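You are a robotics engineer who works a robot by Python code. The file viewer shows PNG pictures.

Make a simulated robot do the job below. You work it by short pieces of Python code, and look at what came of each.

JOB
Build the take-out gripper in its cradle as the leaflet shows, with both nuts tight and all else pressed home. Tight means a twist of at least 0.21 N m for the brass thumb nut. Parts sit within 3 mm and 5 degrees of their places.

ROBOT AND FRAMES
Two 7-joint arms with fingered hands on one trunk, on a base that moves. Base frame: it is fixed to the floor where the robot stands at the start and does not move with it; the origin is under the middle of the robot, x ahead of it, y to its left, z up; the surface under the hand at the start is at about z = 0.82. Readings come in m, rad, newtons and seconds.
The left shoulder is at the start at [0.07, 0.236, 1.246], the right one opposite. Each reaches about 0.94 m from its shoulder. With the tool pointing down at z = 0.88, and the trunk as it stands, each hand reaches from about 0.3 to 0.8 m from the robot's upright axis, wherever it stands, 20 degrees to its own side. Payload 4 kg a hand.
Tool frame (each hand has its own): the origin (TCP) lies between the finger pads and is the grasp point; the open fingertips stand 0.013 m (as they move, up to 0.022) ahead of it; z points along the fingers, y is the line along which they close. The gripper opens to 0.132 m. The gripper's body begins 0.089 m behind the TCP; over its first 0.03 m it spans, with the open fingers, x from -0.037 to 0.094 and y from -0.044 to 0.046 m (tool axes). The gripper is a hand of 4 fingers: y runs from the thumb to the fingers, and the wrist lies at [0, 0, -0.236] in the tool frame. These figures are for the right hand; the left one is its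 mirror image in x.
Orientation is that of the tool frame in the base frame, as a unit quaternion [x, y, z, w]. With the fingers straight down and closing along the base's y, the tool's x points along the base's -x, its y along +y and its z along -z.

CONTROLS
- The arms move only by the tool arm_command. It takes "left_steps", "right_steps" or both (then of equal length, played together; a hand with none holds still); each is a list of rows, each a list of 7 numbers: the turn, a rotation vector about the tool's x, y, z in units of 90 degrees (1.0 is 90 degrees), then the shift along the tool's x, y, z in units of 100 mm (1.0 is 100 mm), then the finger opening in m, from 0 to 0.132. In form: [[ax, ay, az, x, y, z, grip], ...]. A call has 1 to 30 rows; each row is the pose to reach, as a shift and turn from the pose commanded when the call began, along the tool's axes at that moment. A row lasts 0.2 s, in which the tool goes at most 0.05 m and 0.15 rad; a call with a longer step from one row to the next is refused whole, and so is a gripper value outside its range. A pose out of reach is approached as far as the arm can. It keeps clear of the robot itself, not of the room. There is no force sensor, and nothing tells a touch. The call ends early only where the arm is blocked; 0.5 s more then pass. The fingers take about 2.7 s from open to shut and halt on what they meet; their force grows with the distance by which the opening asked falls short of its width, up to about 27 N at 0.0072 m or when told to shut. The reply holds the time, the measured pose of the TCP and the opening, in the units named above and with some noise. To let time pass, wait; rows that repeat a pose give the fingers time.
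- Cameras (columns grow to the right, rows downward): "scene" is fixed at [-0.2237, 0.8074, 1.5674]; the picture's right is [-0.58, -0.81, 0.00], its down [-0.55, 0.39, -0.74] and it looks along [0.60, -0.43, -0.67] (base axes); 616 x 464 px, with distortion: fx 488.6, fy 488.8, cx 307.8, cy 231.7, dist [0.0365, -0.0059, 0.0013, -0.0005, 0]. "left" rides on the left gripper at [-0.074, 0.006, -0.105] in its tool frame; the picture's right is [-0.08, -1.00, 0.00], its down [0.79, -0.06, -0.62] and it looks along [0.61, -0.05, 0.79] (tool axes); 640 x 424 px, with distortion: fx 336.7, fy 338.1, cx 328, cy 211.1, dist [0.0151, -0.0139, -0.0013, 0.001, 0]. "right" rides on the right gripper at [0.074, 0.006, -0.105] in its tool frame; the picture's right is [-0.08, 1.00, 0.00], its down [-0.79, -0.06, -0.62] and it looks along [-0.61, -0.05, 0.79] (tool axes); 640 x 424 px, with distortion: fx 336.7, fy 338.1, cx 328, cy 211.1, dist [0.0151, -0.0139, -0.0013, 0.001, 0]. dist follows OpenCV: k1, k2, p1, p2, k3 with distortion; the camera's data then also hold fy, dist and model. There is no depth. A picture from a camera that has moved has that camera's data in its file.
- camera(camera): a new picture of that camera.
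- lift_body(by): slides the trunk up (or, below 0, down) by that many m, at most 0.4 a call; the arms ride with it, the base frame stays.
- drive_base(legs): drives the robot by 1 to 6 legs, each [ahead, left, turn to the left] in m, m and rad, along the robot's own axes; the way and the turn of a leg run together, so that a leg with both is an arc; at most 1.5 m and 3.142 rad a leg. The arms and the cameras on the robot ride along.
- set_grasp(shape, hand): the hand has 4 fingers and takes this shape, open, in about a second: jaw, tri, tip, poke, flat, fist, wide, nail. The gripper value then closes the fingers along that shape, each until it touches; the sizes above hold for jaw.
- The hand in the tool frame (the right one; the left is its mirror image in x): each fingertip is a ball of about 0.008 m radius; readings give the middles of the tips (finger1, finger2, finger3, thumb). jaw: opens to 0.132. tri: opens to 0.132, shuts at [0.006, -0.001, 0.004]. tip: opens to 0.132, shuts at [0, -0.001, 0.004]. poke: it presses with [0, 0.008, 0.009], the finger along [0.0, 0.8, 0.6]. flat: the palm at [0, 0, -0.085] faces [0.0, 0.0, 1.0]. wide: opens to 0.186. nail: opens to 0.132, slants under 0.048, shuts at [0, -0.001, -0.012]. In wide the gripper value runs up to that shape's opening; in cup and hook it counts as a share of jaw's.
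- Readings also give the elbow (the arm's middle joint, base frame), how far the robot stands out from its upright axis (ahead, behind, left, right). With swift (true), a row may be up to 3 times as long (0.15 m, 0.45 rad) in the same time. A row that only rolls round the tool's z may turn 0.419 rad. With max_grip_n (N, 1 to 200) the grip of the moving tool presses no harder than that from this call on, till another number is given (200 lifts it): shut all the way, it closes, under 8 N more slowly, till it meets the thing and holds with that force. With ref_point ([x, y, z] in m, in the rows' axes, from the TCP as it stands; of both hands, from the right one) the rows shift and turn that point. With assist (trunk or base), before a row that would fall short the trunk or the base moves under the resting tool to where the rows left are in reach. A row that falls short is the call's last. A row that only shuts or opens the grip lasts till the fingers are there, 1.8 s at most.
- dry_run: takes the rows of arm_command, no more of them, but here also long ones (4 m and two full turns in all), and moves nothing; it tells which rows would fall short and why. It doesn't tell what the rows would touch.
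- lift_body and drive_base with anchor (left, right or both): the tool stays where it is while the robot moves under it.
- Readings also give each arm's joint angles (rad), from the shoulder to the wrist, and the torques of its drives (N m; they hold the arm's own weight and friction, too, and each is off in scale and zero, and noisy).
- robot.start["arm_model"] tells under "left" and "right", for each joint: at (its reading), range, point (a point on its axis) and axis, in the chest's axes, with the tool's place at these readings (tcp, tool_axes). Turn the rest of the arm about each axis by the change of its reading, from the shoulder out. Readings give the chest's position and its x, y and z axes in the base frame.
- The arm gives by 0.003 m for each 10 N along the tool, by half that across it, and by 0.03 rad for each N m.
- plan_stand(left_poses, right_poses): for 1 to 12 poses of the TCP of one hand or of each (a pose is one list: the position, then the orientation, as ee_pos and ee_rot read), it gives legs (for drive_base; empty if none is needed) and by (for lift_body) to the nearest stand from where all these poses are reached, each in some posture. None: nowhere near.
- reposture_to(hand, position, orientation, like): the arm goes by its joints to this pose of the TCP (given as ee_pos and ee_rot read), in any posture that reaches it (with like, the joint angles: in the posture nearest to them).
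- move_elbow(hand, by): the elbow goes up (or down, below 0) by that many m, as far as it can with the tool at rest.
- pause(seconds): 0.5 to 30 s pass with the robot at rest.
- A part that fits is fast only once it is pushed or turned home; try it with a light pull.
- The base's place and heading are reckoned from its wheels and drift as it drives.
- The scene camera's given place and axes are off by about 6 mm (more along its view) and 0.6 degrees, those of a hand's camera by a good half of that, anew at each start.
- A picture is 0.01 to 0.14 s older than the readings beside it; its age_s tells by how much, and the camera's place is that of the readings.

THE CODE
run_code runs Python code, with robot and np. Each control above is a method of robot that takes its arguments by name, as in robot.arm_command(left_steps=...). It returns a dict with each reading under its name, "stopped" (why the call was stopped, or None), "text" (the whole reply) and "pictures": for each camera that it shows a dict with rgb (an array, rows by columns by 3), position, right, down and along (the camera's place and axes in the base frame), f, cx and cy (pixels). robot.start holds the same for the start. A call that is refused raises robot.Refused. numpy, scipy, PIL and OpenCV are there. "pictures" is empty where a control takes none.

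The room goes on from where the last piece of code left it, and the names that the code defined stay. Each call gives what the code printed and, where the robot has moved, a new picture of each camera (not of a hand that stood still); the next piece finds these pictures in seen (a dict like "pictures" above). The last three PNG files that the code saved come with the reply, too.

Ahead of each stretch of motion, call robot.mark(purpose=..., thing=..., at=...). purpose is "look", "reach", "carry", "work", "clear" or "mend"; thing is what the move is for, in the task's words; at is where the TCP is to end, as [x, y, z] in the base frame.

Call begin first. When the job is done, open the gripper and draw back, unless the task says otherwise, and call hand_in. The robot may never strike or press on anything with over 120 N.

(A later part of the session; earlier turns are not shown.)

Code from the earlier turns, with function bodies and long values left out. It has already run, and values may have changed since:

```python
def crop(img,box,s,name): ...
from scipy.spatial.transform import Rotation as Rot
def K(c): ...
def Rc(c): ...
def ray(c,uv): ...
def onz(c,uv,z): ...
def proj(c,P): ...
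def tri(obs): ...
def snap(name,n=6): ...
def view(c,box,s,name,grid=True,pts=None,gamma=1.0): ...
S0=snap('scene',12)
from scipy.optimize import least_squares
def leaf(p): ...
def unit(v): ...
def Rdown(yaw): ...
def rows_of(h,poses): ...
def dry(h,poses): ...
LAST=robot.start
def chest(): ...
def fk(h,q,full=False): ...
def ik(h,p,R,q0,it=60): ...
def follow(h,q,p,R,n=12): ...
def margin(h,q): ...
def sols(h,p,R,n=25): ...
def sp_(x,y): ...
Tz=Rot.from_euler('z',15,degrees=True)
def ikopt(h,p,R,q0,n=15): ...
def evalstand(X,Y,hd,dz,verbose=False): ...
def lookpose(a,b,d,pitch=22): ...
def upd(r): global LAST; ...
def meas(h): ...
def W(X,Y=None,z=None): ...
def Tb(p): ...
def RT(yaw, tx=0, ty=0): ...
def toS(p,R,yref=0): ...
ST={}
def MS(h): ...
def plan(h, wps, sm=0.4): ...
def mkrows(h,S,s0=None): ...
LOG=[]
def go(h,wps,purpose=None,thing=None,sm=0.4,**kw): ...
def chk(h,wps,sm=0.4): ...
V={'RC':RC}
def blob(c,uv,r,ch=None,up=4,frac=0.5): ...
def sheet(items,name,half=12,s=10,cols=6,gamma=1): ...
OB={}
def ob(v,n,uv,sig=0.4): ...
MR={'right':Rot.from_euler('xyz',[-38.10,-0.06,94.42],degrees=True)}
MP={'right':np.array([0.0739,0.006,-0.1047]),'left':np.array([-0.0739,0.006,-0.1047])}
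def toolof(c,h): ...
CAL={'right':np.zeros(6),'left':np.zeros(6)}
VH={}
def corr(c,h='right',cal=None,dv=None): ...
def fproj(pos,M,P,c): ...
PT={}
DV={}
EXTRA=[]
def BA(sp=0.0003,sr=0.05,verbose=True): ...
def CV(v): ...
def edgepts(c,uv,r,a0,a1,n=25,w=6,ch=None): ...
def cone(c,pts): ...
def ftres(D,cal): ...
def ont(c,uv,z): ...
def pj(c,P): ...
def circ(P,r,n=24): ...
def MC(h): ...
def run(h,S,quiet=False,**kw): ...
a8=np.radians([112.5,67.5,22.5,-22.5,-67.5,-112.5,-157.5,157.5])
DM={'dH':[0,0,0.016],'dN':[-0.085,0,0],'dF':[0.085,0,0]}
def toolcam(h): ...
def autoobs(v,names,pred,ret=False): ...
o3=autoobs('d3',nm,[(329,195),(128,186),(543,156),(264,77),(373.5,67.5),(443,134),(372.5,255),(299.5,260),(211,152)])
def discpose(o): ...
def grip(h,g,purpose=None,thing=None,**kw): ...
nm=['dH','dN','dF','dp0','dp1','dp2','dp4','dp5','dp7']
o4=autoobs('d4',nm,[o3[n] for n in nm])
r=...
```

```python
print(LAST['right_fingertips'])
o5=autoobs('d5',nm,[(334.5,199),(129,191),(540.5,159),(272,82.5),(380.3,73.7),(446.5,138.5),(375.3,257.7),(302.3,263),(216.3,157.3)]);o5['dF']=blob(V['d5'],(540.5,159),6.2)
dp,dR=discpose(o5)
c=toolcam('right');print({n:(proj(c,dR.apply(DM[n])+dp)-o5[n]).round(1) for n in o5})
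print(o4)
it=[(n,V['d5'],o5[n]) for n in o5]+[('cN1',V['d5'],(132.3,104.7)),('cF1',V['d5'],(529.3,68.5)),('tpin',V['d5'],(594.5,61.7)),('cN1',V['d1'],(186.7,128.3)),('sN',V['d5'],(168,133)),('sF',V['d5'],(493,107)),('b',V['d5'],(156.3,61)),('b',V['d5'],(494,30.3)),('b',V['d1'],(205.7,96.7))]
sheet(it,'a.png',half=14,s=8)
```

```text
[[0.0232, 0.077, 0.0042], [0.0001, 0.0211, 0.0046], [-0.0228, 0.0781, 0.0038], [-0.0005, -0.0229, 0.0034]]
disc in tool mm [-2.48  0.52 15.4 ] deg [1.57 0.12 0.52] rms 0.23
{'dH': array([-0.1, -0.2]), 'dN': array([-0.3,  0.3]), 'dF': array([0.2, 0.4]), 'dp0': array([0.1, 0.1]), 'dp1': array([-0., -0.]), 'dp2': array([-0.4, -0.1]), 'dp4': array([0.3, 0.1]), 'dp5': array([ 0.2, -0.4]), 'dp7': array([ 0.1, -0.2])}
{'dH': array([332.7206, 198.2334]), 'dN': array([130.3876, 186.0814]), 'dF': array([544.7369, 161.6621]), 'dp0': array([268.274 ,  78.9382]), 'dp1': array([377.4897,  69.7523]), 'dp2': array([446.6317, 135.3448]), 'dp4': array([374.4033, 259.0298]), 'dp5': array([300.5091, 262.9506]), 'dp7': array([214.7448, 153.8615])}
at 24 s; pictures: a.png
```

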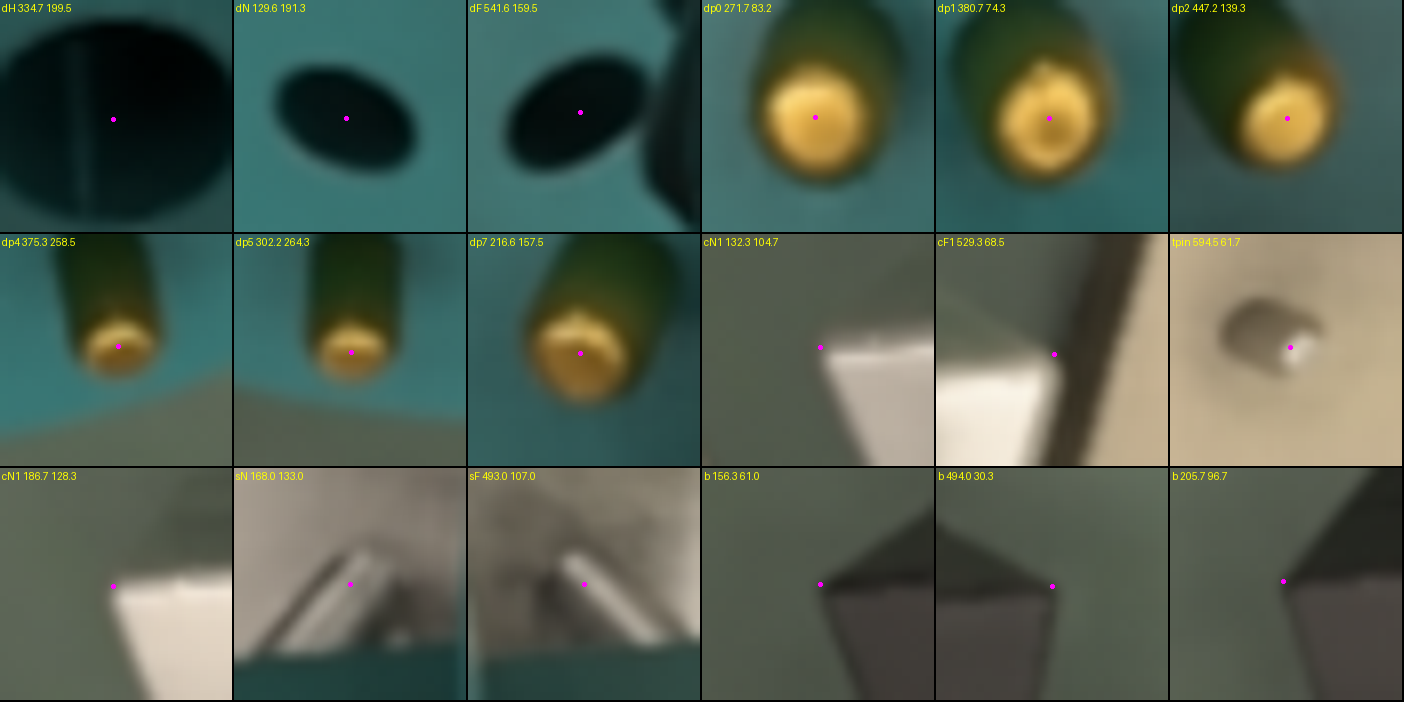

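```python
ob('d5','cN1',(132.3,105.3),.5);ob('d1','cN1',(186.7,128.6),.5);ob('d5','cF1',(529.9,69.4),.5);ob('d5','tpin',(595.5,62.3),.6)
ob('d5','bN',(156.3,61.3),.5);ob('d1','bN',(205.8,97.2),.5);ob('d5','bF',(494.6,30.7),.5);ob('d1','bF',(456,71),.7)
ob('d5','sNb',(168.5,132.5),1.2);ob('d5','sFb',(493.3,107),1.2);ob('d1','sNb',(213.2,148.5),1);ob('d1','sFb',(457.7,126.5),1)
for n in BA(sp=.0005,sr=.1):
    if n[0]!='d': print(n,PT[n])
c=CV('d1');sN=ont(c,(203.2,168.7),PT['studF'][2]);print(sN,np.linalg.norm(sN-PT['studF']),np.linalg.norm(PT['cN1']-PT['cF1']))
for z in [0.9,0.902,0.904]: print(z,ont(c,[(203.2,168.7),(470.4,145.3)],z))
c=CV('d5')
for z in [0.872,0.874,0.876]: print(z,ont(c,[(168.5,132.5),(493.3,107),(132.3,105.3),(529.9,69.4)],z))
```

```text
right cal mm [-1.56 -2.13  2.22] deg [-0.27 -0.22  0.02] sd [0.57 0.47 0.66] [0.12 0.14 0.12]
left cal mm [-0. -0.  0.] deg [-0. -0.  0.] sd [3. 3. 3.] [0.35 0.35 0.35]
RC rms 0.11 dv [-0.01  0.03  0.01] [-0.01 -0.01 -0.02] []
d1 rms 0.11 dv [ 0.1  -0.35  0.15] [-0.03  0.01  0.04] []
d2 rms 0.12 dv [ 0.49  0.13 -0.12] [ 0.   -0.01 -0.02] []
d3 rms 0.13 dv [-0.74 -0.2   0.11] [ 0.   -0.01  0.02] []
d5 rms 0.09 dv [ 0.07  0.4  -0.15] [ 0.02 -0.    0.01] []
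nut2 [ 0.6022 -0.0201  0.8448]
b1 [ 0.6232 -0.1182  0.8689]
studF [ 0.524  -0.0519  0.9042]
cF1 [ 0.5379 -0.0343  0.8768]
rk1 [ 0.6464 -0.0927  0.8461]
rk2 [ 0.5979 -0.0938  0.8451]
tpin [ 0.5994 -0.0463  0.8344]
cN1 [ 0.3437 -0.0366  0.8814]
bN [ 0.3611 -0.0185  0.877 ]
bF [ 0.5205 -0.018   0.8687]
sNb [ 0.3594 -0.0494  0.887 ]
sFb [ 0.5235 -0.0507  0.8794]
[ 0.3559 -0.0544  0.9042] 0.16803190137307383 0.1942546874328373
0.9 [[ 0.354  -0.0567  0.9   ]
 [ 0.5257 -0.0541  0.9   ]]
0.902 [[ 0.3549 -0.0556  0.902 ]
 [ 0.5249 -0.053   0.902 ]]
0.904 [[ 0.3559 -0.0545  0.904 ]
 [ 0.524  -0.0519  0.904 ]]
0.872 [[ 0.3513 -0.056   0.872 ]
 [ 0.5271 -0.0538  0.872 ]
 [ 0.338  -0.0399  0.872 ]
 [ 0.5406 -0.0359  0.872 ]]
0.874 [[ 0.3524 -0.0551  0.874 ]
 [ 0.5262 -0.053   0.874 ]
 [ 0.3392 -0.0392  0.874 ]
 [ 0.5395 -0.0352  0.874 ]]
0.876 [[ 0.3535 -0.0543  0.876 ]
 [ 0.5252 -0.0521  0.876 ]
 [ 0.3404 -0.0385  0.876 ]
 [ 0.5384 -0.0346  0.876 ]]
at 24 s; pictures: none, as the robot has not moved
```

```python
def crossres(D,cal):
    sN=D['studF']+(D['sNb']-D['sFb']);c=corr(V['d1'],'right',cal['right'],DV['d1'])
    return np.r_[(D['cN1'][2]-D['cF1'][2])/.0003,(D['sNb'][2]-D['cN1'][2])/.0003,(D['sFb'][2]-D['cF1'][2])/.0003,(D['studF']-D['sFb'])[:2]/.0002,(np.linalg.norm(D['sNb']-D['sFb'])-.17)/.0002,(proj(c,sN)-[203.2,168.7])/.5,(D['bN'][2]-D['bF'][2])/.0003]
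EXTRA[:]=[ftres,crossres]
for n in BA(sp=.0005,sr=.1):
    if n[0]!='d': print(n,PT[n])
Cx=(PT['sNb']+PT['sFb'])/2;dd=PT['sFb']-PT['sNb'];yawX=np.degrees(np.arctan2(dd[1],dd[0]));print(Cx,yawX, np.degrees(np.arctan2(*(PT['cF1']-PT['cN1'])[1::-1])))
def truetool(v):
    h=VH.get(v,'right');p,R=toolof(V[v],h);d=DV.get(v,np.zeros(6));return p+d[:3],Rot.from_rotvec(d[3:])*R
tp,tR=truetool('d5');print('tool now',toS(tp,tR,-90),'cmd',ST['right'])
print('holes now',Tb(tp+tR.apply(dR.apply([DM['dN'],DM['dF']])+dp)))
Rgoal=Tz*Rot.from_euler('z',yawX,degrees=True)*dR.inv()
pg=W(Cx+[0,0,0.010])-Rgoal.apply(dp);G=toS(pg,Rgoal,-90);print('goal tool',G)
```

```text
right cal mm [-1.72 -2.1   2.41] deg [-0.23 -0.22  0.02] sd [0.55 0.46 0.61] [0.12 0.13 0.12]
left cal mm [ 0. -0.  0.] deg [-0. -0. -0.] sd [3. 3. 3.] [0.35 0.35 0.35]
RC rms 0.14 dv [0.09 0.09 0.  ] [ 0.   -0.03 -0.  ] []
d1 rms 0.16 dv [ 0.23 -0.33  0.33] [-0.02 -0.    0.02] []
d2 rms 0.12 dv [ 0.5   0.12 -0.08] [ 0.   -0.01 -0.02] []
d3 rms 0.13 dv [-0.75 -0.24  0.17] [ 0.   -0.01  0.02] []
d5 rms 0.59 dv [ 0.63  0.08 -0.51] [ 0.01 -0.02  0.06] [('sNb', [1.6, 0.6]), ('sFb', [-1.2, 0.7])]
nut2 [ 0.6029 -0.0207  0.8437]
b1 [ 0.6241 -0.1194  0.8675]
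studF [ 0.5248 -0.0529  0.9025]
cF1 [ 0.5384 -0.0349  0.876 ]
rk1 [ 0.6475 -0.0937  0.8447]
rk2 [ 0.5988 -0.0949  0.8436]
tpin [ 0.6    -0.047   0.8333]
cN1 [ 0.3412 -0.039   0.876 ]
bN [ 0.3584 -0.0207  0.8702]
bF [ 0.52   -0.0181  0.8701]
sNb [ 0.3548 -0.0552  0.876 ]
sFb [ 0.5248 -0.0528  0.876 ]
[ 0.4398 -0.054   0.876 ] 0.798725251482463 1.1796595259591427
tool now [  0.4411  -0.0531   0.9427 -89.275    0.1793  -0.0678] cmd [  0.44   -0.054   0.943 -89.2     0.      0.      0.022]
holes now [[ 0.3567 -0.0559  0.9293]
 [ 0.5267 -0.0553  0.9252]]
goal tool [  0.4388  -0.0515   0.9014 -88.686    1.5763  -0.0897]
at 24 s; pictures: none, as the robot has not moved
```

```python
r=go('right',[dict(X=0.4377,Y=-0.0524,z=0.9305,yaw=-88.5,tx=1.4,ty=0,v=0.04)],'carry','teal disc')
V['d6']=snap('right',8)
def discobs(v,prev):
    o=autoobs(v,nm,[prev[n] for n in nm]);o['dF']=blob(V[v],prev['dF'],6.2);return o
o6=discobs('d6',o5);dp,dR=discpose(o6)
c=corr(V['d6']);tp,tR=toolof(V['d6'],'right')
print('holes',Tb(tp+tR.apply(dR.apply([np.array(DM['dN'])-[0,0,.01],np.array(DM['dF'])-[0,0,.01]])+dp)))
sheet([(n,V['d6'],pj(c,PT[n])) for n in ['cN1','cF1','bN','bF','tpin','sNb','sFb']],'a.png',half=14,s=8)
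print(LAST['right_fingertips'])
```

```text
t 25.3 cmd [  0.4377  -0.0524   0.9305 -88.5      1.4      0.       0.022 ] | err rd [ 0.8 -0.2  0.2] [-0.33 -0.2  -0.23] cam [ 2.   0.2 -0.3] [-0.31 -0.18 -0.09] w 0.0267 
    q [ 2.06  0.95 -2.18  2.2  -1.24  0.09  2.74] tau [17.04 -3.79  8.56  0.07  0.15 -0.54  0.17]
disc in tool mm [-2.68  0.48 15.57] deg [1.62 0.23 0.44] rms 0.22
holes [[ 0.3555 -0.056   0.9053]
 [ 0.5255 -0.0538  0.9041]]
[[0.0232, 0.077, 0.0042], [0.0001, 0.0211, 0.0046], [-0.0228, 0.0781, 0.0038], [-0.0005, -0.0229, 0.0034]]
at 25 s; pictures: scene, right, a.png
```

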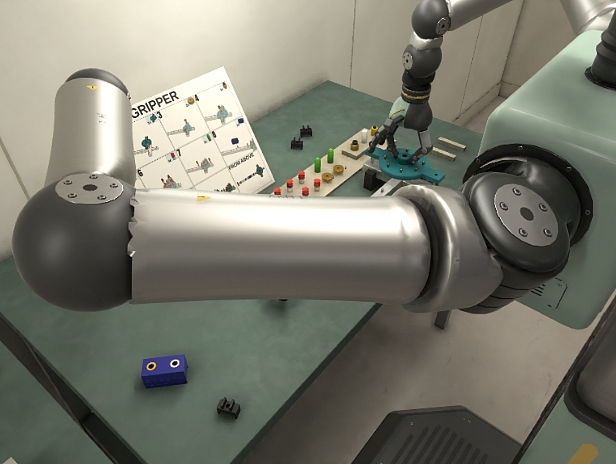

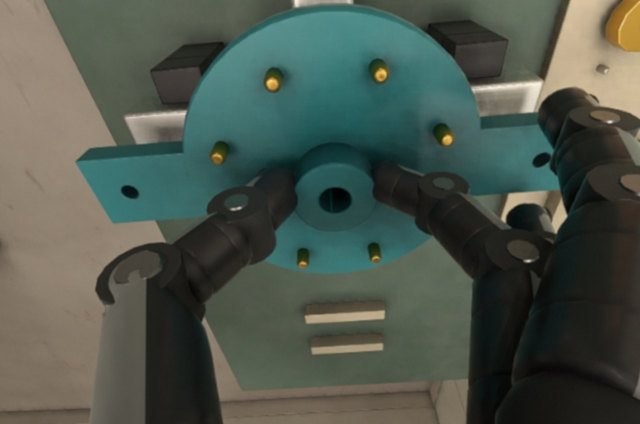

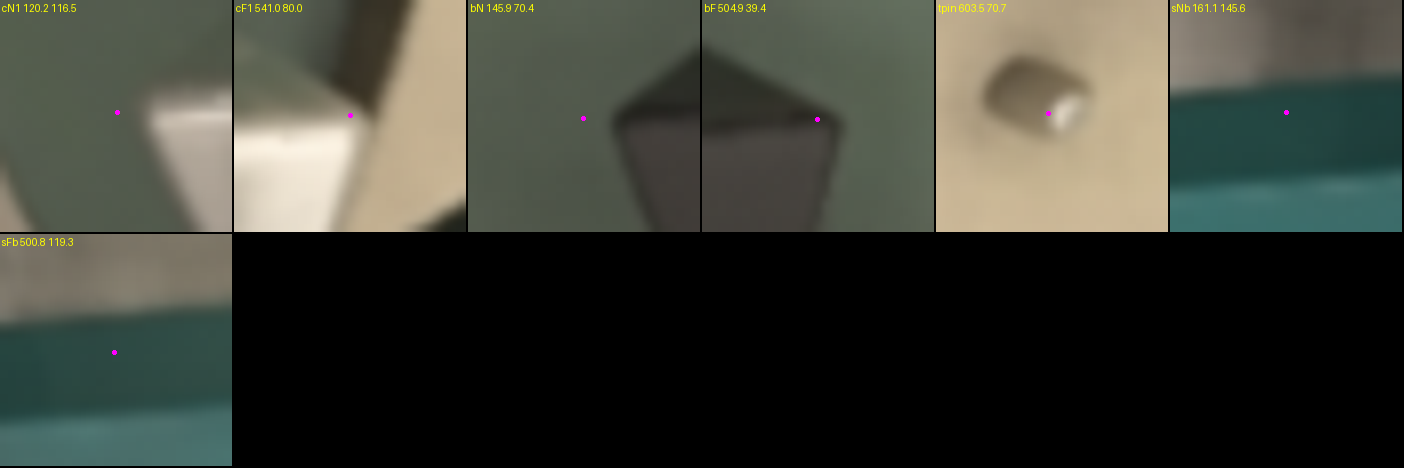

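```python
def toolof(c,h):
    R=Rot.from_matrix(Rc(c))*MR[h].inv(); p=c['position']-R.apply(MP[h])
    if 'rd' in c:
        p2,R2=c['rd'];p=(p+p2)/2;R=Rot.from_rotvec(0.5*(R2*R.inv()).as_rotvec())*R
    return p,R
_corr=corr
def corr(c,h='right',cal=None,dv=None):
    o=_corr(c,h,cal,dv);o.pop('rd',None);return o
for v,i in [('d1',0),('d2',1),('d3',2),('d4',3),('d5',4),('d6',5)]: m=LOG[i][3];V[v]['rd']=(W(m[:3]),RT(*m[3:]))
V['RC']['rd']=(np.array([0.5018,0.272,1.1272]),Rot.from_quat([-0.136,0.991,-0.001,-0.002]))
def sv(v,h='right',n=8):
    c=snap(h,n);c['rd']=meas(h);c['cmd']=ST[h].copy();c['tips']=np.array(LAST[h+'_fingertips']);c['w']=LAST[h+'_gripper_width'];V[v]=c;VH[v]=h;return c
ob('d6','cN1',(123.9,116.6),.5);ob('d6','cF1',(542.8,80.5),.8);ob('d6','bN',(149.4,70.6),.5);ob('d6','bF',(508.2,39.8),.5);ob('d6','tpin',(606.3,71.2),.6)
BA(sp=.0004,sr=.07)
tp,tR=truetool('d6');print('tool now',toS(tp,tR,-90)-ST['right'][:6])
print('holes',Tb(tp+tR.apply(dR.apply([np.array(DM['dN'])-[0,0,.01],np.array(DM['dF'])-[0,0,.01]])+dp)));print('studs',PT['sNb'],PT['sFb'],PT['studF'])
```

```text
right cal mm [-1.44 -1.92  2.47] deg [-0.16 -0.33  0.04] sd [0.52 0.43 0.59] [0.1  0.11 0.1 ]
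left cal mm [0. 0. 0.] deg [ 0. -0. -0.] sd [3. 3. 3.] [0.35 0.35 0.35]
RC rms 0.2 dv [0.08 0.01 0.01] [-0.01 -0.02 -0.  ] []
d1 rms 0.16 dv [ 0.64 -0.33  0.27] [-0.   -0.04 -0.  ] []
d2 rms 0.12 dv [ 0.45 -0.24 -0.05] [-0.01 -0.01 -0.  ] []
d3 rms 0.12 dv [-0.47  0.18  0.15] [0.   0.01 0.  ] []
d5 rms 0.55 dv [ 0.24  0.03 -0.46] [ 0.01 -0.01  0.03] [('sNb', [1.2, 0.4]), ('sFb', [-1.4, 0.5])]
d6 rms 0.27 dv [-0.61  0.2   0.02] [0.   0.04 0.01] []
tool now [ 0.0009  0.0003 -0.     -0.3128 -0.2348 -0.1467]
holes [[ 0.3544 -0.0559  0.9056]
 [ 0.5243 -0.0536  0.9043]]
studs [ 0.3548 -0.0553  0.8761] [ 0.5247 -0.0528  0.8762] [ 0.5247 -0.0529  0.9028]
at 25 s; pictures: none, as the robot has not moved
```

```python
r=go('right',[dict(dX=0.0004,dY=0.0007,dz=-0.001,tx=1.7,v=0.02),dict(dz=-0.007,v=0.015)],'carry','teal disc')
sv('d7');o7=discobs('d7',o6);dp,dR=discpose(o7)
tp,tR=toolof(V['d7'],'right')
print('holes',Tb(tp+tR.apply(dR.apply([np.array(DM['dN'])-[0,0,.01],np.array(DM['dF'])-[0,0,.01]])+dp)))
```

```text
t 26.5 cmd [  0.4381  -0.0517   0.9225 -88.5      1.7      0.       0.022 ] | err rd [-0.3  0.4  0.6] [-0.4   0.07 -0.22] cam [ 0.5  0.8 -0.2] [-0.25  0.15 -0.2 ] w 0.0267 
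    q [ 2.04  0.95 -2.19  2.2  -1.23  0.06  2.74] tau [17.29 -5.06  8.92 -0.51  0.1  -0.45  0.08]
disc in tool mm [-2.68  0.44 15.49] deg [1.87 0.14 0.51] rms 0.15
holes [[ 0.3542 -0.0548  0.8973]
 [ 0.5242 -0.0528  0.8971]]
at 27 s; pictures: scene, right
```

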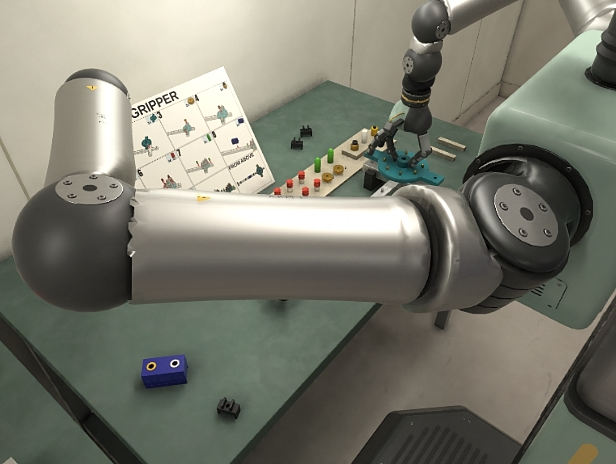

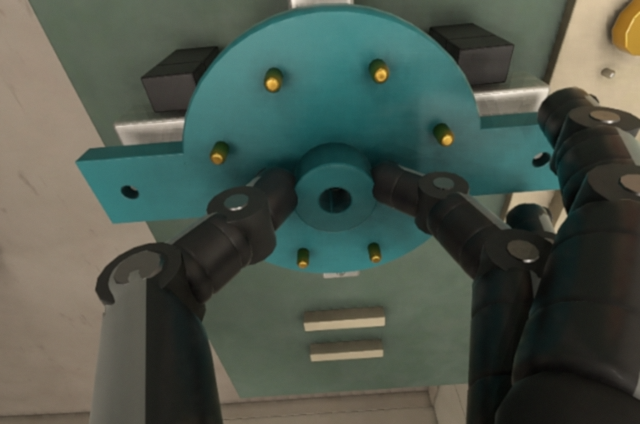

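```python
r=go('right',[dict(dX=0.0003,dY=-0.0002,dz=-0.019,v=0.04),dict(dz=-0.0045,v=0.015)],'carry','teal disc')
sv('d8');o8=discobs('d8',o7);dp,dR=discpose(o8)
tp,tR=toolof(V['d8'],'right')
print('holes',Tb(tp+tR.apply(dR.apply([np.array(DM['dN'])-[0,0,.01],np.array(DM['dF'])-[0,0,.01]])+dp)))
view(V['d8'],(40,20,620,300),2.7,'a.png',gamma=.8)
```

```text
t 28.2 cmd [  0.4384  -0.0519   0.899  -88.5      1.7      0.       0.022 ] | err rd [-0.3 -0.3  4. ] [-0.4   0.07 -0.22] cam [0.3 0.4 3.1] [-0.33  0.15 -0.26] w 0.027 
    q [ 1.99  0.94 -2.2   2.18 -1.2   0.01  2.73] tau [13.61 -4.71  7.13  0.46  0.48 -0.5   0.2 ]
disc in tool mm [-2.4   0.52 14.18] deg [2.57 1.   0.26] rms 0.93
holes [[ 0.3543 -0.0555  0.8795]
 [ 0.5243 -0.0529  0.8773]]
at 28 s; pictures: scene, right, a.png
```

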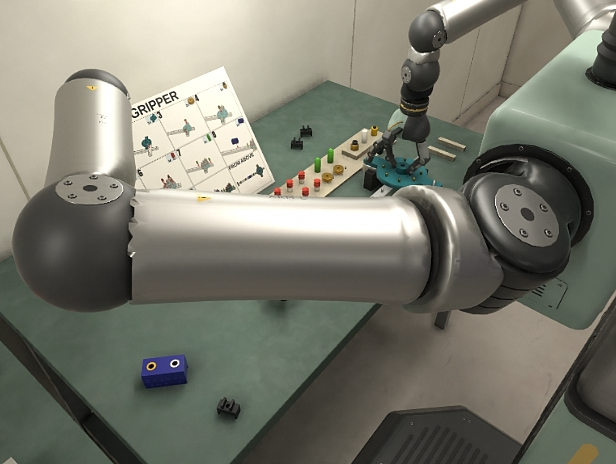

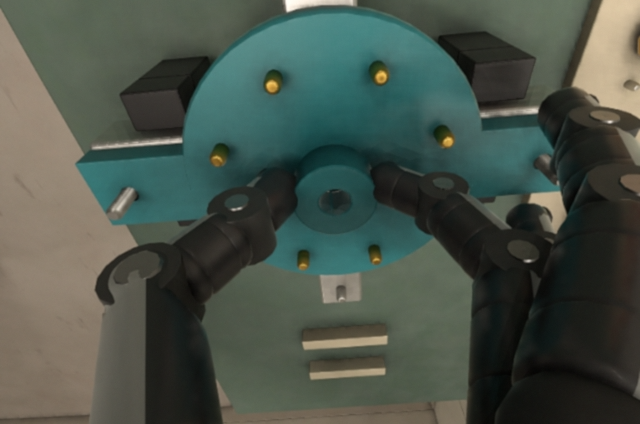

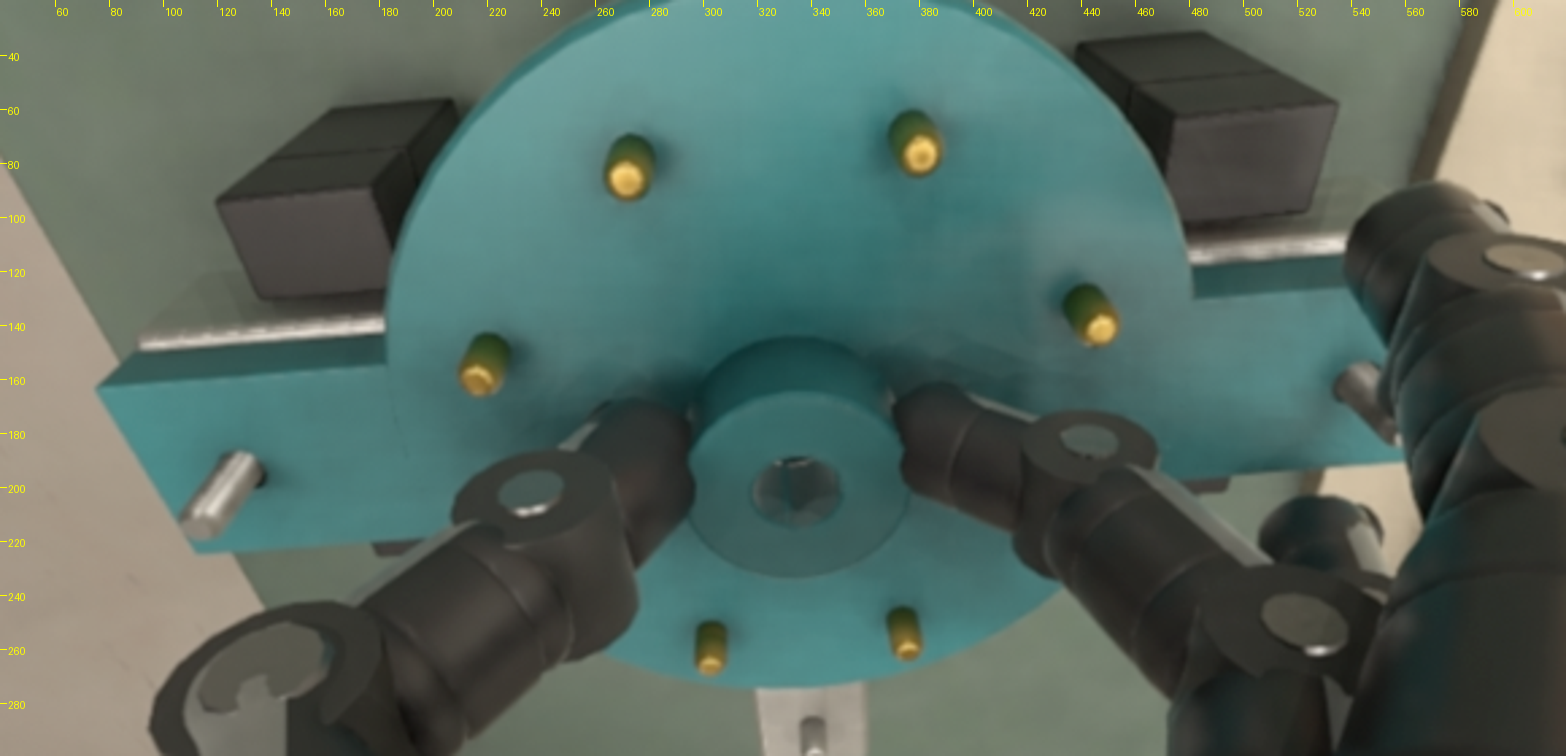

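```python
dp,dR=discpose({n:o8[n] for n in o8 if n.startswith('dp')});print(Tb(tp+tR.apply(dp)))
tc=toolcam('right')
def onx(uv,x,c=tc):
    d=ray(c,uv);return c['position']+d*(x-c['position'][0])/d[0]
for lab,pts in [('g.09',dict(fD=(524,185),fP=(579,262),tD=(155,209),tP=(78,289))),('g.05',dict(fD=(477,183.5),fP=(554,257),tD=(203,204),tP=(108,277))),('g.044',dict(fD=(468,183),fP=(548,255),tD=(211,202),tP=(117,272))),('g.027',dict(fD=(443,182),fP=(522.5,250),tD=(235,201),tP=(137,264),sD=(604,116),sP=(640,181)))]:
    print(lab,{k:(onx(v,{'f':0.009,'t':0.011,'s':0.032}[k[0]])*1e3).round(0).tolist() for k,v in pts.items()})
S=snap('scene',10);view(S,(360,60,470,200),9,'a.png',gamma=.7)
view(V['d1'],(500,0,640,130),8,'b.png')
```

```text
disc in tool mm [-2.96  0.45 14.65] deg [1.93 0.38 0.44] rms 0.27
[ 0.4394 -0.0549  0.8879]
g.09 {'fD': [9.0, 60.0, -15.0], 'fP': [9.0, 59.0, -47.0], 'tD': [11.0, -56.0, -18.0], 'tP': [11.0, -62.0, -49.0]}
g.05 {'fD': [9.0, 47.0, -13.0], 'fP': [9.0, 54.0, -45.0], 'tD': [11.0, -40.0, -17.0], 'tP': [11.0, -56.0, -46.0]}
g.044 {'fD': [9.0, 44.0, -12.0], 'fP': [9.0, 53.0, -45.0], 'tD': [11.0, -38.0, -16.0], 'tP': [11.0, -55.0, -44.0]}
g.027 {'fD': [9.0, 37.0, -11.0], 'fP': [9.0, 48.0, -42.0], 'tD': [11.0, -30.0, -16.0], 'tP': [11.0, -51.0, -42.0], 'sD': [32.0, 72.0, -19.0], 'sP': [32.0, 61.0, -48.0]}
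at 28 s; pictures: a.png, b.png
```

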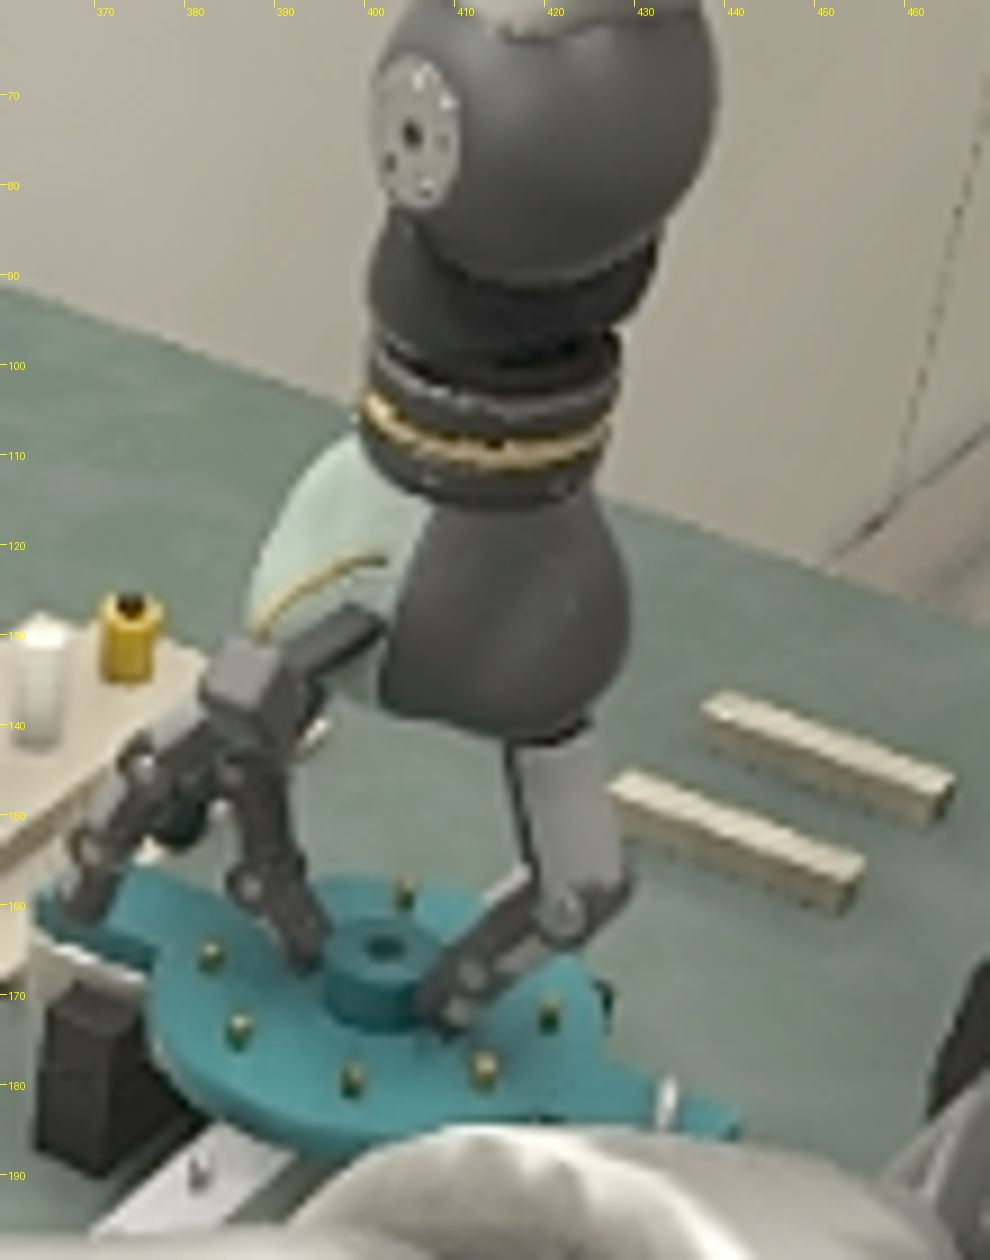

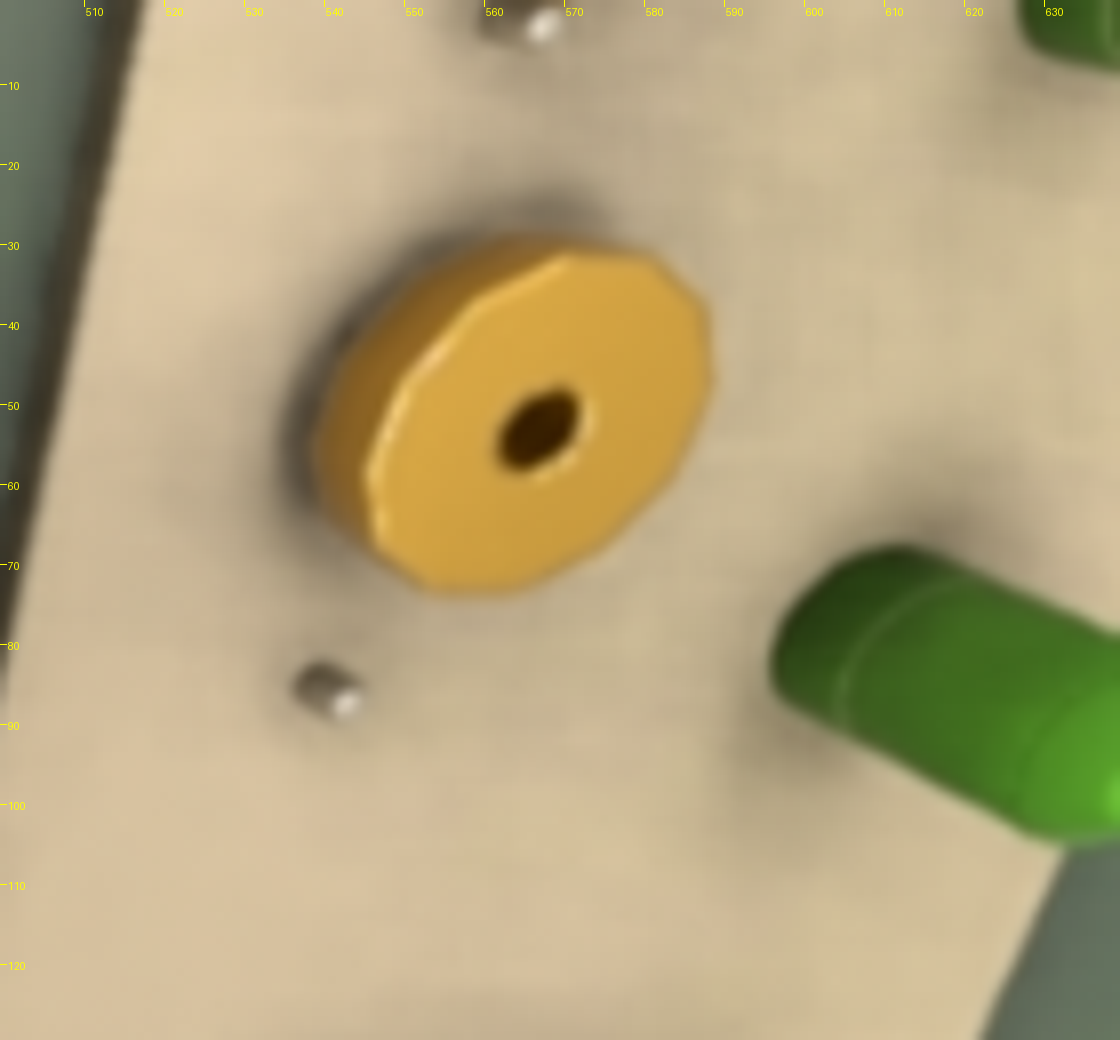

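```python
c=CV('d1');zn=PT['nut2'][2]
vs=ont(c,[(570.5,31),(581,31.5),(588,38),(589,48),(583.5,59.5),(574,69),(563,74),(552.5,74),(546,68),(545,58.5),(550,46.5),(559,36.5)],zn)
print(np.linalg.norm(vs-PT['nut2'],axis=1),np.degrees(np.arctan2(*(vs-PT['nut2']).T[1::-1])).round(0))
for dz in [.008,.010,.012]: print(dz,pj(c,vs[8:]-[0,0,dz]).round(1).tolist())
view(V['d1'],(520,10,620,100),10,'a.png',pts=pj(c,np.r_[vs[7:]-[0,0,.010],vs[:1]-[0,0,.010]]))
c=CV('RC')
print('nut1',ont(c,blob(V['RC'],(237,87),3),zn))
for n,uv in [('g2',(182.5,137)),('g1',(229,134))]:
    print(n,[ont(c,uv,z) for z in (.865,.875)])
print(ont(CV('d1'),(612,81),.828),ont(c,(192,125),.828),ont(c,(235,121),.828))
view(V['RC'],(150,50,420,150),5.5,'b.png')
view(S0,(300,135,360,195),16,'c.png')
```

```text
[0.0141 0.0138 0.0139 0.0141 0.0139 0.014  0.014  0.0143 0.0142 0.014  0.0139 0.0142] [ 100.   70.   39.    9.  -21.  -52.  -81. -112. -142. -171.  158.  129.]
0.008 [[540.4, 64.8], [539.3, 55.5], [544.1, 43.7], [552.7, 33.9]]
0.01 [[539.0, 64.0], [537.9, 54.7], [542.6, 43.0], [551.2, 33.3]]
0.012 [[537.7, 63.2], [536.6, 54.0], [541.2, 42.4], [549.7, 32.7]]
nut1 [0.6034 0.0248 0.843 ]
g2 [array([ 0.6486, -0.0465,  0.865 ]), array([ 0.6441, -0.0415,  0.875 ])]
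g1 [array([0.6485, 0.0089, 0.865 ]), array([0.644 , 0.0124, 0.875 ])]
[ 0.6542 -0.0487  0.828 ] [ 0.6502 -0.0476  0.828 ] [0.6486 0.0079 0.828 ]
at 28 s; pictures: a.png, b.png, c.png
```

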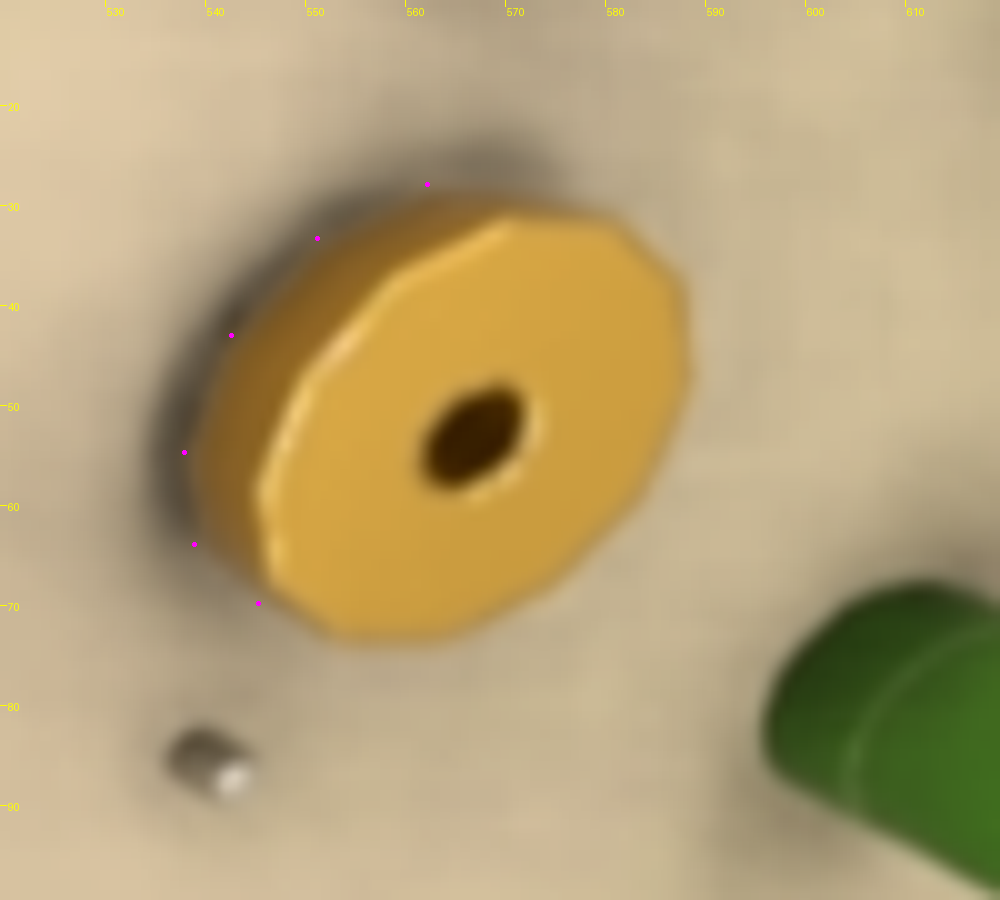

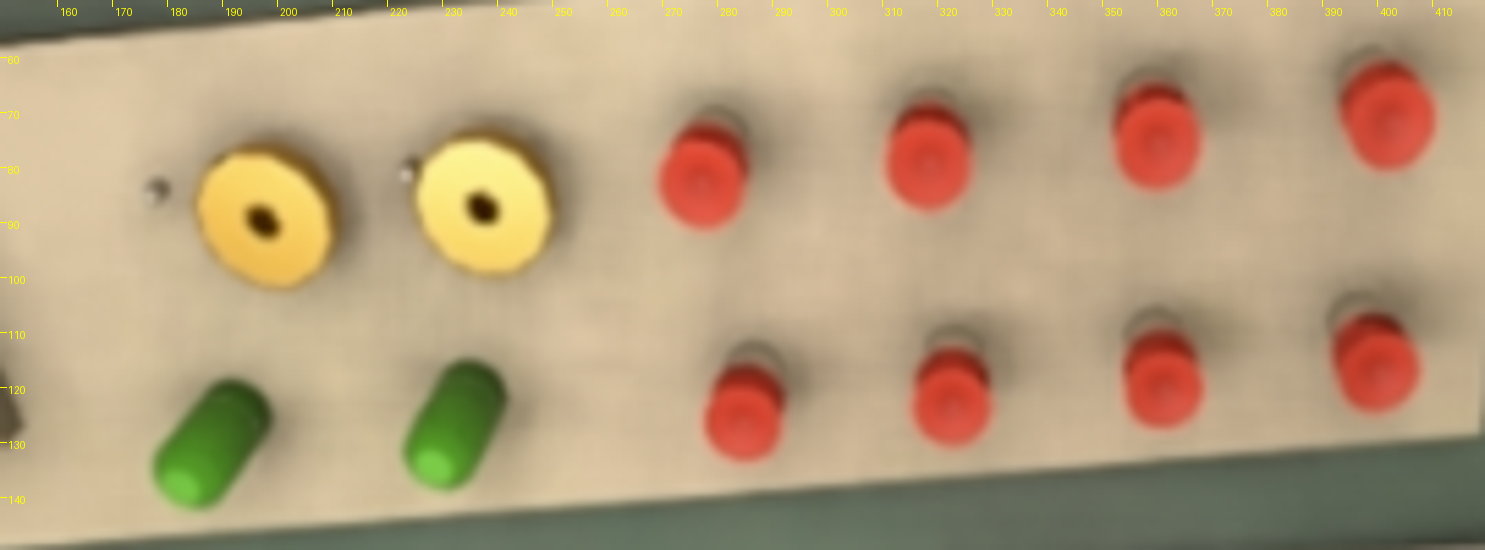

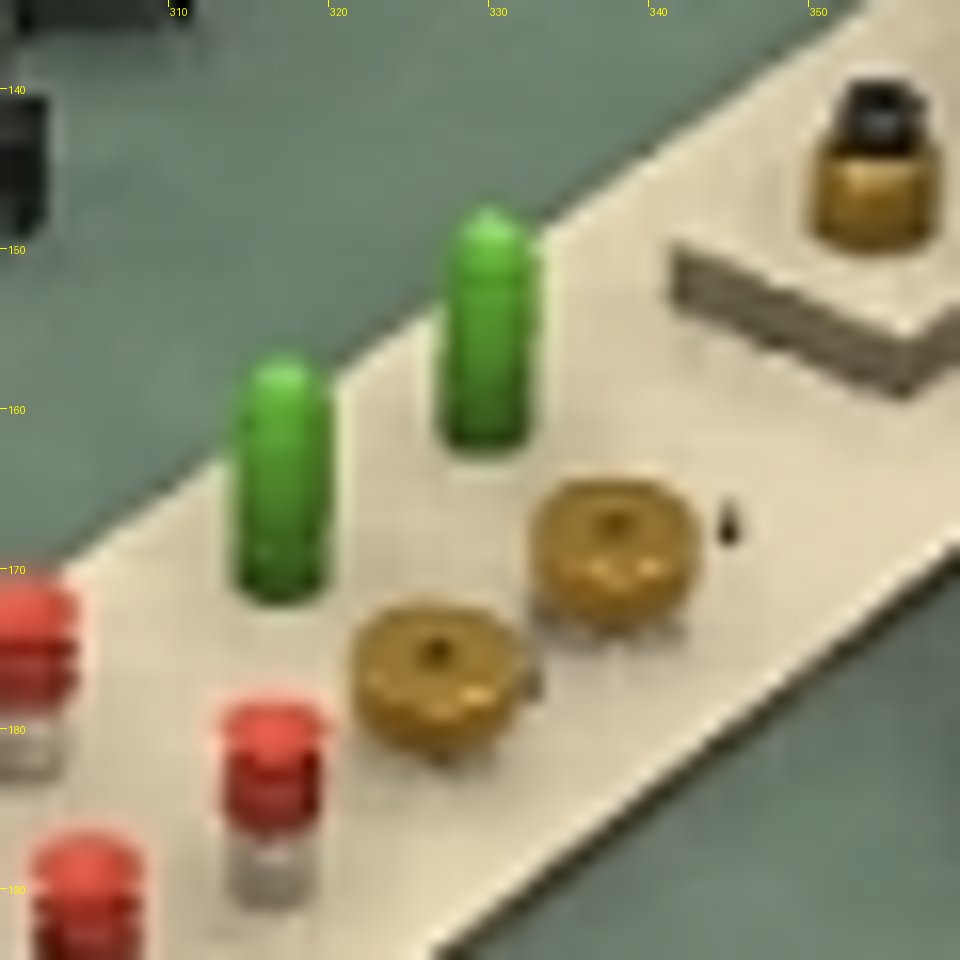

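```python
GG=[0.0,0.027,0.044,0.09,0.132]
FJ={'fD':[(25,-8),(37,-11),(44,-12),(60,-15),(71,-18)],'fP':[(40,-38),(48,-42),(53,-45),(59,-47),(61,-48)],'tD':[(-18,-15),(-30,-16),(-38,-16),(-56,-18),(-72,-19)],'tP':[(-45,-38),(-51,-42),(-55,-44),(-62,-49),(-66,-50)]}
def jt(k,g): return np.array([np.interp(g,GG,[a[i] for a in FJ[k]]) for i in (0,1)])/1e3
def chain(x,P,Rr):
    out=[]
    for (a,ra),(b,rb) in zip(zip(P,Rr),zip(P[1:],Rr[1:])):
        for s in np.linspace(0,1,7): q=np.array(a)*(1-s)+np.array(b)*s;out.append([x,q[0],q[1],ra*(1-s)+rb*s])
    return out
def handsph(g,shape,h='right'):
    f=lambda x,g:chain(x,[(g/2+.008,.0048),jt('fD',g),jt('fP',g),(.035,-.088)],[.008,.0098,.011,.012])
    S=f(0,g)+chain(0,[(-g/2-.010,.0035),jt('tD',g),jt('tP',g),(-.03,-.09)],[.010,.0115,.015,.015]);n0=len(S)
    for x in (-.023,.023):
        if shape=='jaw': S+=f(x,g)+f(x,max(g-.03,0))
        else: S+=chain(x,[(.076,.0045),(.072,-.019),(.061,-.048),(.035,-.088)],[.008,.0098,.011,.012])+chain(x,[(.102,-.011),(.088,-.03),(.068,-.056),(.035,-.088)],[.008,.0098,.011,.012])
    return np.array(S)
OBS={}
def cyl(n,X,Y,r,zt): OBS[n]=('c',X,Y,r,zt)
def box(n,X0,X1,Y0,Y1,zt): OBS[n]=('b',X0,X1,Y0,Y1,zt)
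def clear(s,shape,skip=(),h='right'):
    S=handsph(s[6],shape,h);P=Tb(W(s[:3])+RT(*s[3:6]).apply(S[:,:3]));best=(9,None)
    for n,o in OBS.items():
        if n in skip: continue
        if o[0]=='c': dx=np.hypot(P[:,0]-o[1],P[:,1]-o[2])-o[3]
        else:
            a=np.maximum(o[1]-P[:,0],P[:,0]-o[2]);b=np.maximum(o[3]-P[:,1],P[:,1]-o[4]);dx=np.hypot(np.maximum(a,0),np.maximum(b,0))+np.minimum(np.maximum(a,b),0)
        dz=P[:,2]-o[-1];d=(np.hypot(np.maximum(dx,0),np.maximum(dz,0))+np.minimum(np.maximum(dx,dz),0)-S[:,3]).min()
        if d<best[0]: best=(d,n)
    return round(best[0]*1e3,1),best[1]
c=CV('RC')
cupuv=[(399.6,116.5),(361,120),(322.7,123.3),(284.7,126.3),(402.2,72),(360,75.7),(318.5,79.3),(277,83)]
for z in [.858,.862]: print(ont(c,cupuv,z).round(4).tolist())
for i,P in enumerate(ont(c,cupuv,.861)): PT['cup%d'%i]=P;cyl('cup%d'%i,P[0],P[1],.009,.862)
PT['nut1']=np.array([0.6034,0.0248,0.8437])
cyl('nut1',*PT['nut1'][:2],.014,.844);cyl('nut2',*PT['nut2'][:2],.014,.844)
cyl('g1',.649,.008,.008,.873);cyl('g2',.649,-.047,.008,.873);cyl('b1',.624,-.119,.011,.868);cyl('white',.625,-.165,.008,.882);cyl('b2',.626,-.215,.009,.869)
box('rack',.598,.649,-.24,-.094,.845);box('bar',.34,.54,-.073,-.035,.888);box('beam',.424,.452,-.16,.38,.878)
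box('crF',.497,.521,-.09,-.018,.871);box('crN',.358,.382,-.092,-.02,.871)
DC=np.array([0.4396,-0.0545,0.888]);YD=0.85
cyl('disc',DC[0],DC[1],.06,.888);cyl('hub',DC[0],DC[1],.016,.904);cyl('studF',.5247,-.0529,.003,.903);cyl('studN',.3548,-.0553,.003,.903)
for i,a in enumerate(a8): cyl('pin%d'%i,DC[0]+.045*np.cos(a+np.radians(YD)),DC[1]+.045*np.sin(a+np.radians(YD)),.003,.897)
for n,skip in [('nut2',['nut2']),('nut1',['nut1']),('nut1',['nut1','nut2']),('nut2',['nut1','nut2'])]:
  for shp in ['jaw','tip']:
    print(n,skip,shp,[(y,)+clear(np.r_[PT[n][:2],.8432,y,0,0,.036],shp,skip) for y in range(-180,180,15) if clear(np.r_[PT[n][:2],.8432,y,0,0,.036],shp,skip)[0]>0])
print([(y,)+clear(np.r_[.5247,-.0529,.9032,y,0,0,.036],'jaw',['studF','bar','disc']) for y in range(0,180,15)])
```

```text
[[0.6439, 0.2075, 0.858], [0.645, 0.1633, 0.858], [0.6459, 0.1188, 0.858], [0.6465, 0.074, 0.858], [0.595, 0.2071, 0.858], [0.5956, 0.1625, 0.858], [0.5962, 0.1181, 0.858], [0.597, 0.073, 0.858]]
[[0.6422, 0.2068, 0.862], [0.6432, 0.163, 0.862], [0.6441, 0.1189, 0.862], [0.6448, 0.0747, 0.862], [0.5938, 0.2063, 0.862], [0.5944, 0.1623, 0.862], [0.595, 0.1183, 0.862], [0.5957, 0.0737, 0.862]]
nut2 ['nut2'] jaw [(90, np.float64(1.5), 'bar'), (150, np.float64(0.5), 'nut1')]
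nut2 ['nut2'] tip [(-90, np.float64(2.0), 'bar'), (30, np.float64(1.5), 'nut1')]
nut1 ['nut1'] jaw []
nut1 ['nut1'] tip [(-75, np.float64(4.0), 'cup3')]
nut1 ['nut1', 'nut2'] jaw [(105, np.float64(7.1), 'g1'), (120, np.float64(8.7), 'cup3'), (135, np.float64(3.4), 'cup3'), (150, np.float64(4.6), 'cup3'), (165, np.float64(0.2), 'cup7')]
nut1 ['nut1', 'nut2'] tip [(-75, np.float64(4.0), 'cup3'), (165, np.float64(0.2), 'cup7')]
nut2 ['nut1', 'nut2'] jaw [(-180, np.float64(5.2), 'g2'), (0, np.float64(4.9), 'g1'), (15, np.float64(12.1), 'g1'), (30, np.float64(5.5), 'g2'), (90, np.float64(1.5), 'bar'), (150, np.float64(3.8), 'g1'), (165, np.float64(11.6), 'g2')]
nut2 ['nut1', 'nut2'] tip [(-90, np.float64(2.0), 'bar'), (30, np.float64(2.4), 'cup7')]
[(0, np.float64(10.0), 'pin2'), (15, np.float64(4.2), 'pin2'), (30, np.float64(-0.1), 'pin2'), (45, np.float64(2.8), 'pin2'), (60, np.float64(3.7), 'pin3'), (75, np.float64(0.2), 'pin3'), (90, np.float64(3.6), 'pin3'), (105, np.float64(0.0), 'pin2'), (120, np.float64(2.5), 'pin2'), (135, np.float64(3.8), 'pin3'), (150, np.float64(0.1), 'pin3'), (165, np.float64(3.4), 'pin3')]
at 28 s; pictures: none, as the robot has not moved
```

```python
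for n,skip in [('nut2',['nut2']),('nut1',['nut1'])]:
  for shp in ['jaw','tip']:
    res=[(y,)+clear(np.r_[PT[n][:2],.8442,y,0,0,.034],shp,skip) for y in range(-180,180,3)]
    print(n,shp,[(a,float(b),c_) for a,b,c_ in res if b>2])
for tx,ty,y in [(-10,0,90),(0,10,90),(0,-10,90),(0,15,87),(-6,0,96)]:
    print(tx,ty,y,clear(np.r_[PT['nut2'][:2],.8442,y,tx,ty,.034],'jaw',['nut2']))
```

```text
nut2 jaw [(90, 2.1, 'bar'), (93, 3.3, 'bar'), (96, 3.3, 'g1')]
nut2 tip [(-90, 2.3, 'bar'), (33, 3.4, 'g2')]
nut1 jaw []
nut1 tip [(-84, 3.1, 'g1'), (-81, 5.5, 'g1'), (-78, 7.5, 'cup3'), (-75, 4.4, 'cup3'), (36, 3.8, 'cup7'), (39, 3.7, 'g1')]
-10 0 90 (np.float64(3.5), 'nut1')
0 10 90 (np.float64(-1.1), 'g2')
0 -10 90 (np.float64(2.2), 'g1')
0 15 87 (np.float64(-6.4), 'g2')
-6 0 96 (np.float64(2.8), 'g1')
at 28 s; pictures: none, as the robot has not moved
```

```python
def chk(h,wps,sm=0.4,step=1):
    S=plan(h,wps,sm);n=len(S)
    if len(S)>30: S=S[np.linspace(0,len(S)-1,30).round().astype(int)]
    print(n,'rows:',robot.dry_run(**{h+'_steps':mkrows(h,S)})['text'].split('\n')[0])
chk('right',[dict(z=.95,tx=0),dict(p=[.603,-.02,.92],yaw=94),dict(z=.844),dict(z=.95),dict(p=[.355,-.055,.95],yaw=200),dict(z=.903),dict(yaw=-80)])
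chk('right',[dict(z=.95,tx=0),dict(p=[.603,-.02,.92],yaw=94),dict(z=.844),dict(z=.95),dict(p=[.525,-.053,.95],yaw=230),dict(z=.903),dict(yaw=-80)])
for nm_,p in [('N',[.355,-.055,.94]),('N',[.355,-.055,.903]),('F',[.525,-.053,.91])]:
    q,e=follow('right',LAST['right_joint angles'],W(p),RT(0),20);print(nm_,q.round(2),e)
print(LAST['chest position'],LAST['trunk travel left (down, up)'])
```

```text
78 rows: right hand would fall short: row 10, 11, 12, 13, 14, 15, 16, 17, 18, 19, 20, 21, 22 (row 10: joint 5, 7 at its end (1 is at the shoulder); short by 0.013 m and 2.461 rad; another posture of the arm reaches the last pose; with assist the robot looks for a place from which the rows are in reach)
86 rows: right hand would fall short: row 10, 11, 12, 13, 14, 15, 16, 17, 18, 19, 20, 21, 22, 23 (row 10: joint 5, 7 at its end (1 is at the shoulder); short by 0.017 m and 2.409 rad; another posture of the arm reaches the last pose; with assist the robot looks for a place from which the rows are in reach)
N [ 2.16  1.05 -2.23  2.46 -1.27  0.08  1.33] 4.821785328730779e-05
N [ 2.07  1.03 -2.29  2.42 -1.2  -0.04  1.3 ] 4.420867635104522e-05
F [ 2.02  0.73 -2.31  1.83 -1.08  0.22  1.04] 8.013555498056583e-05
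[-0.0499, 0.2145, 1.2428] [-0.721, 0.219]
at 28 s; pictures: scene
```

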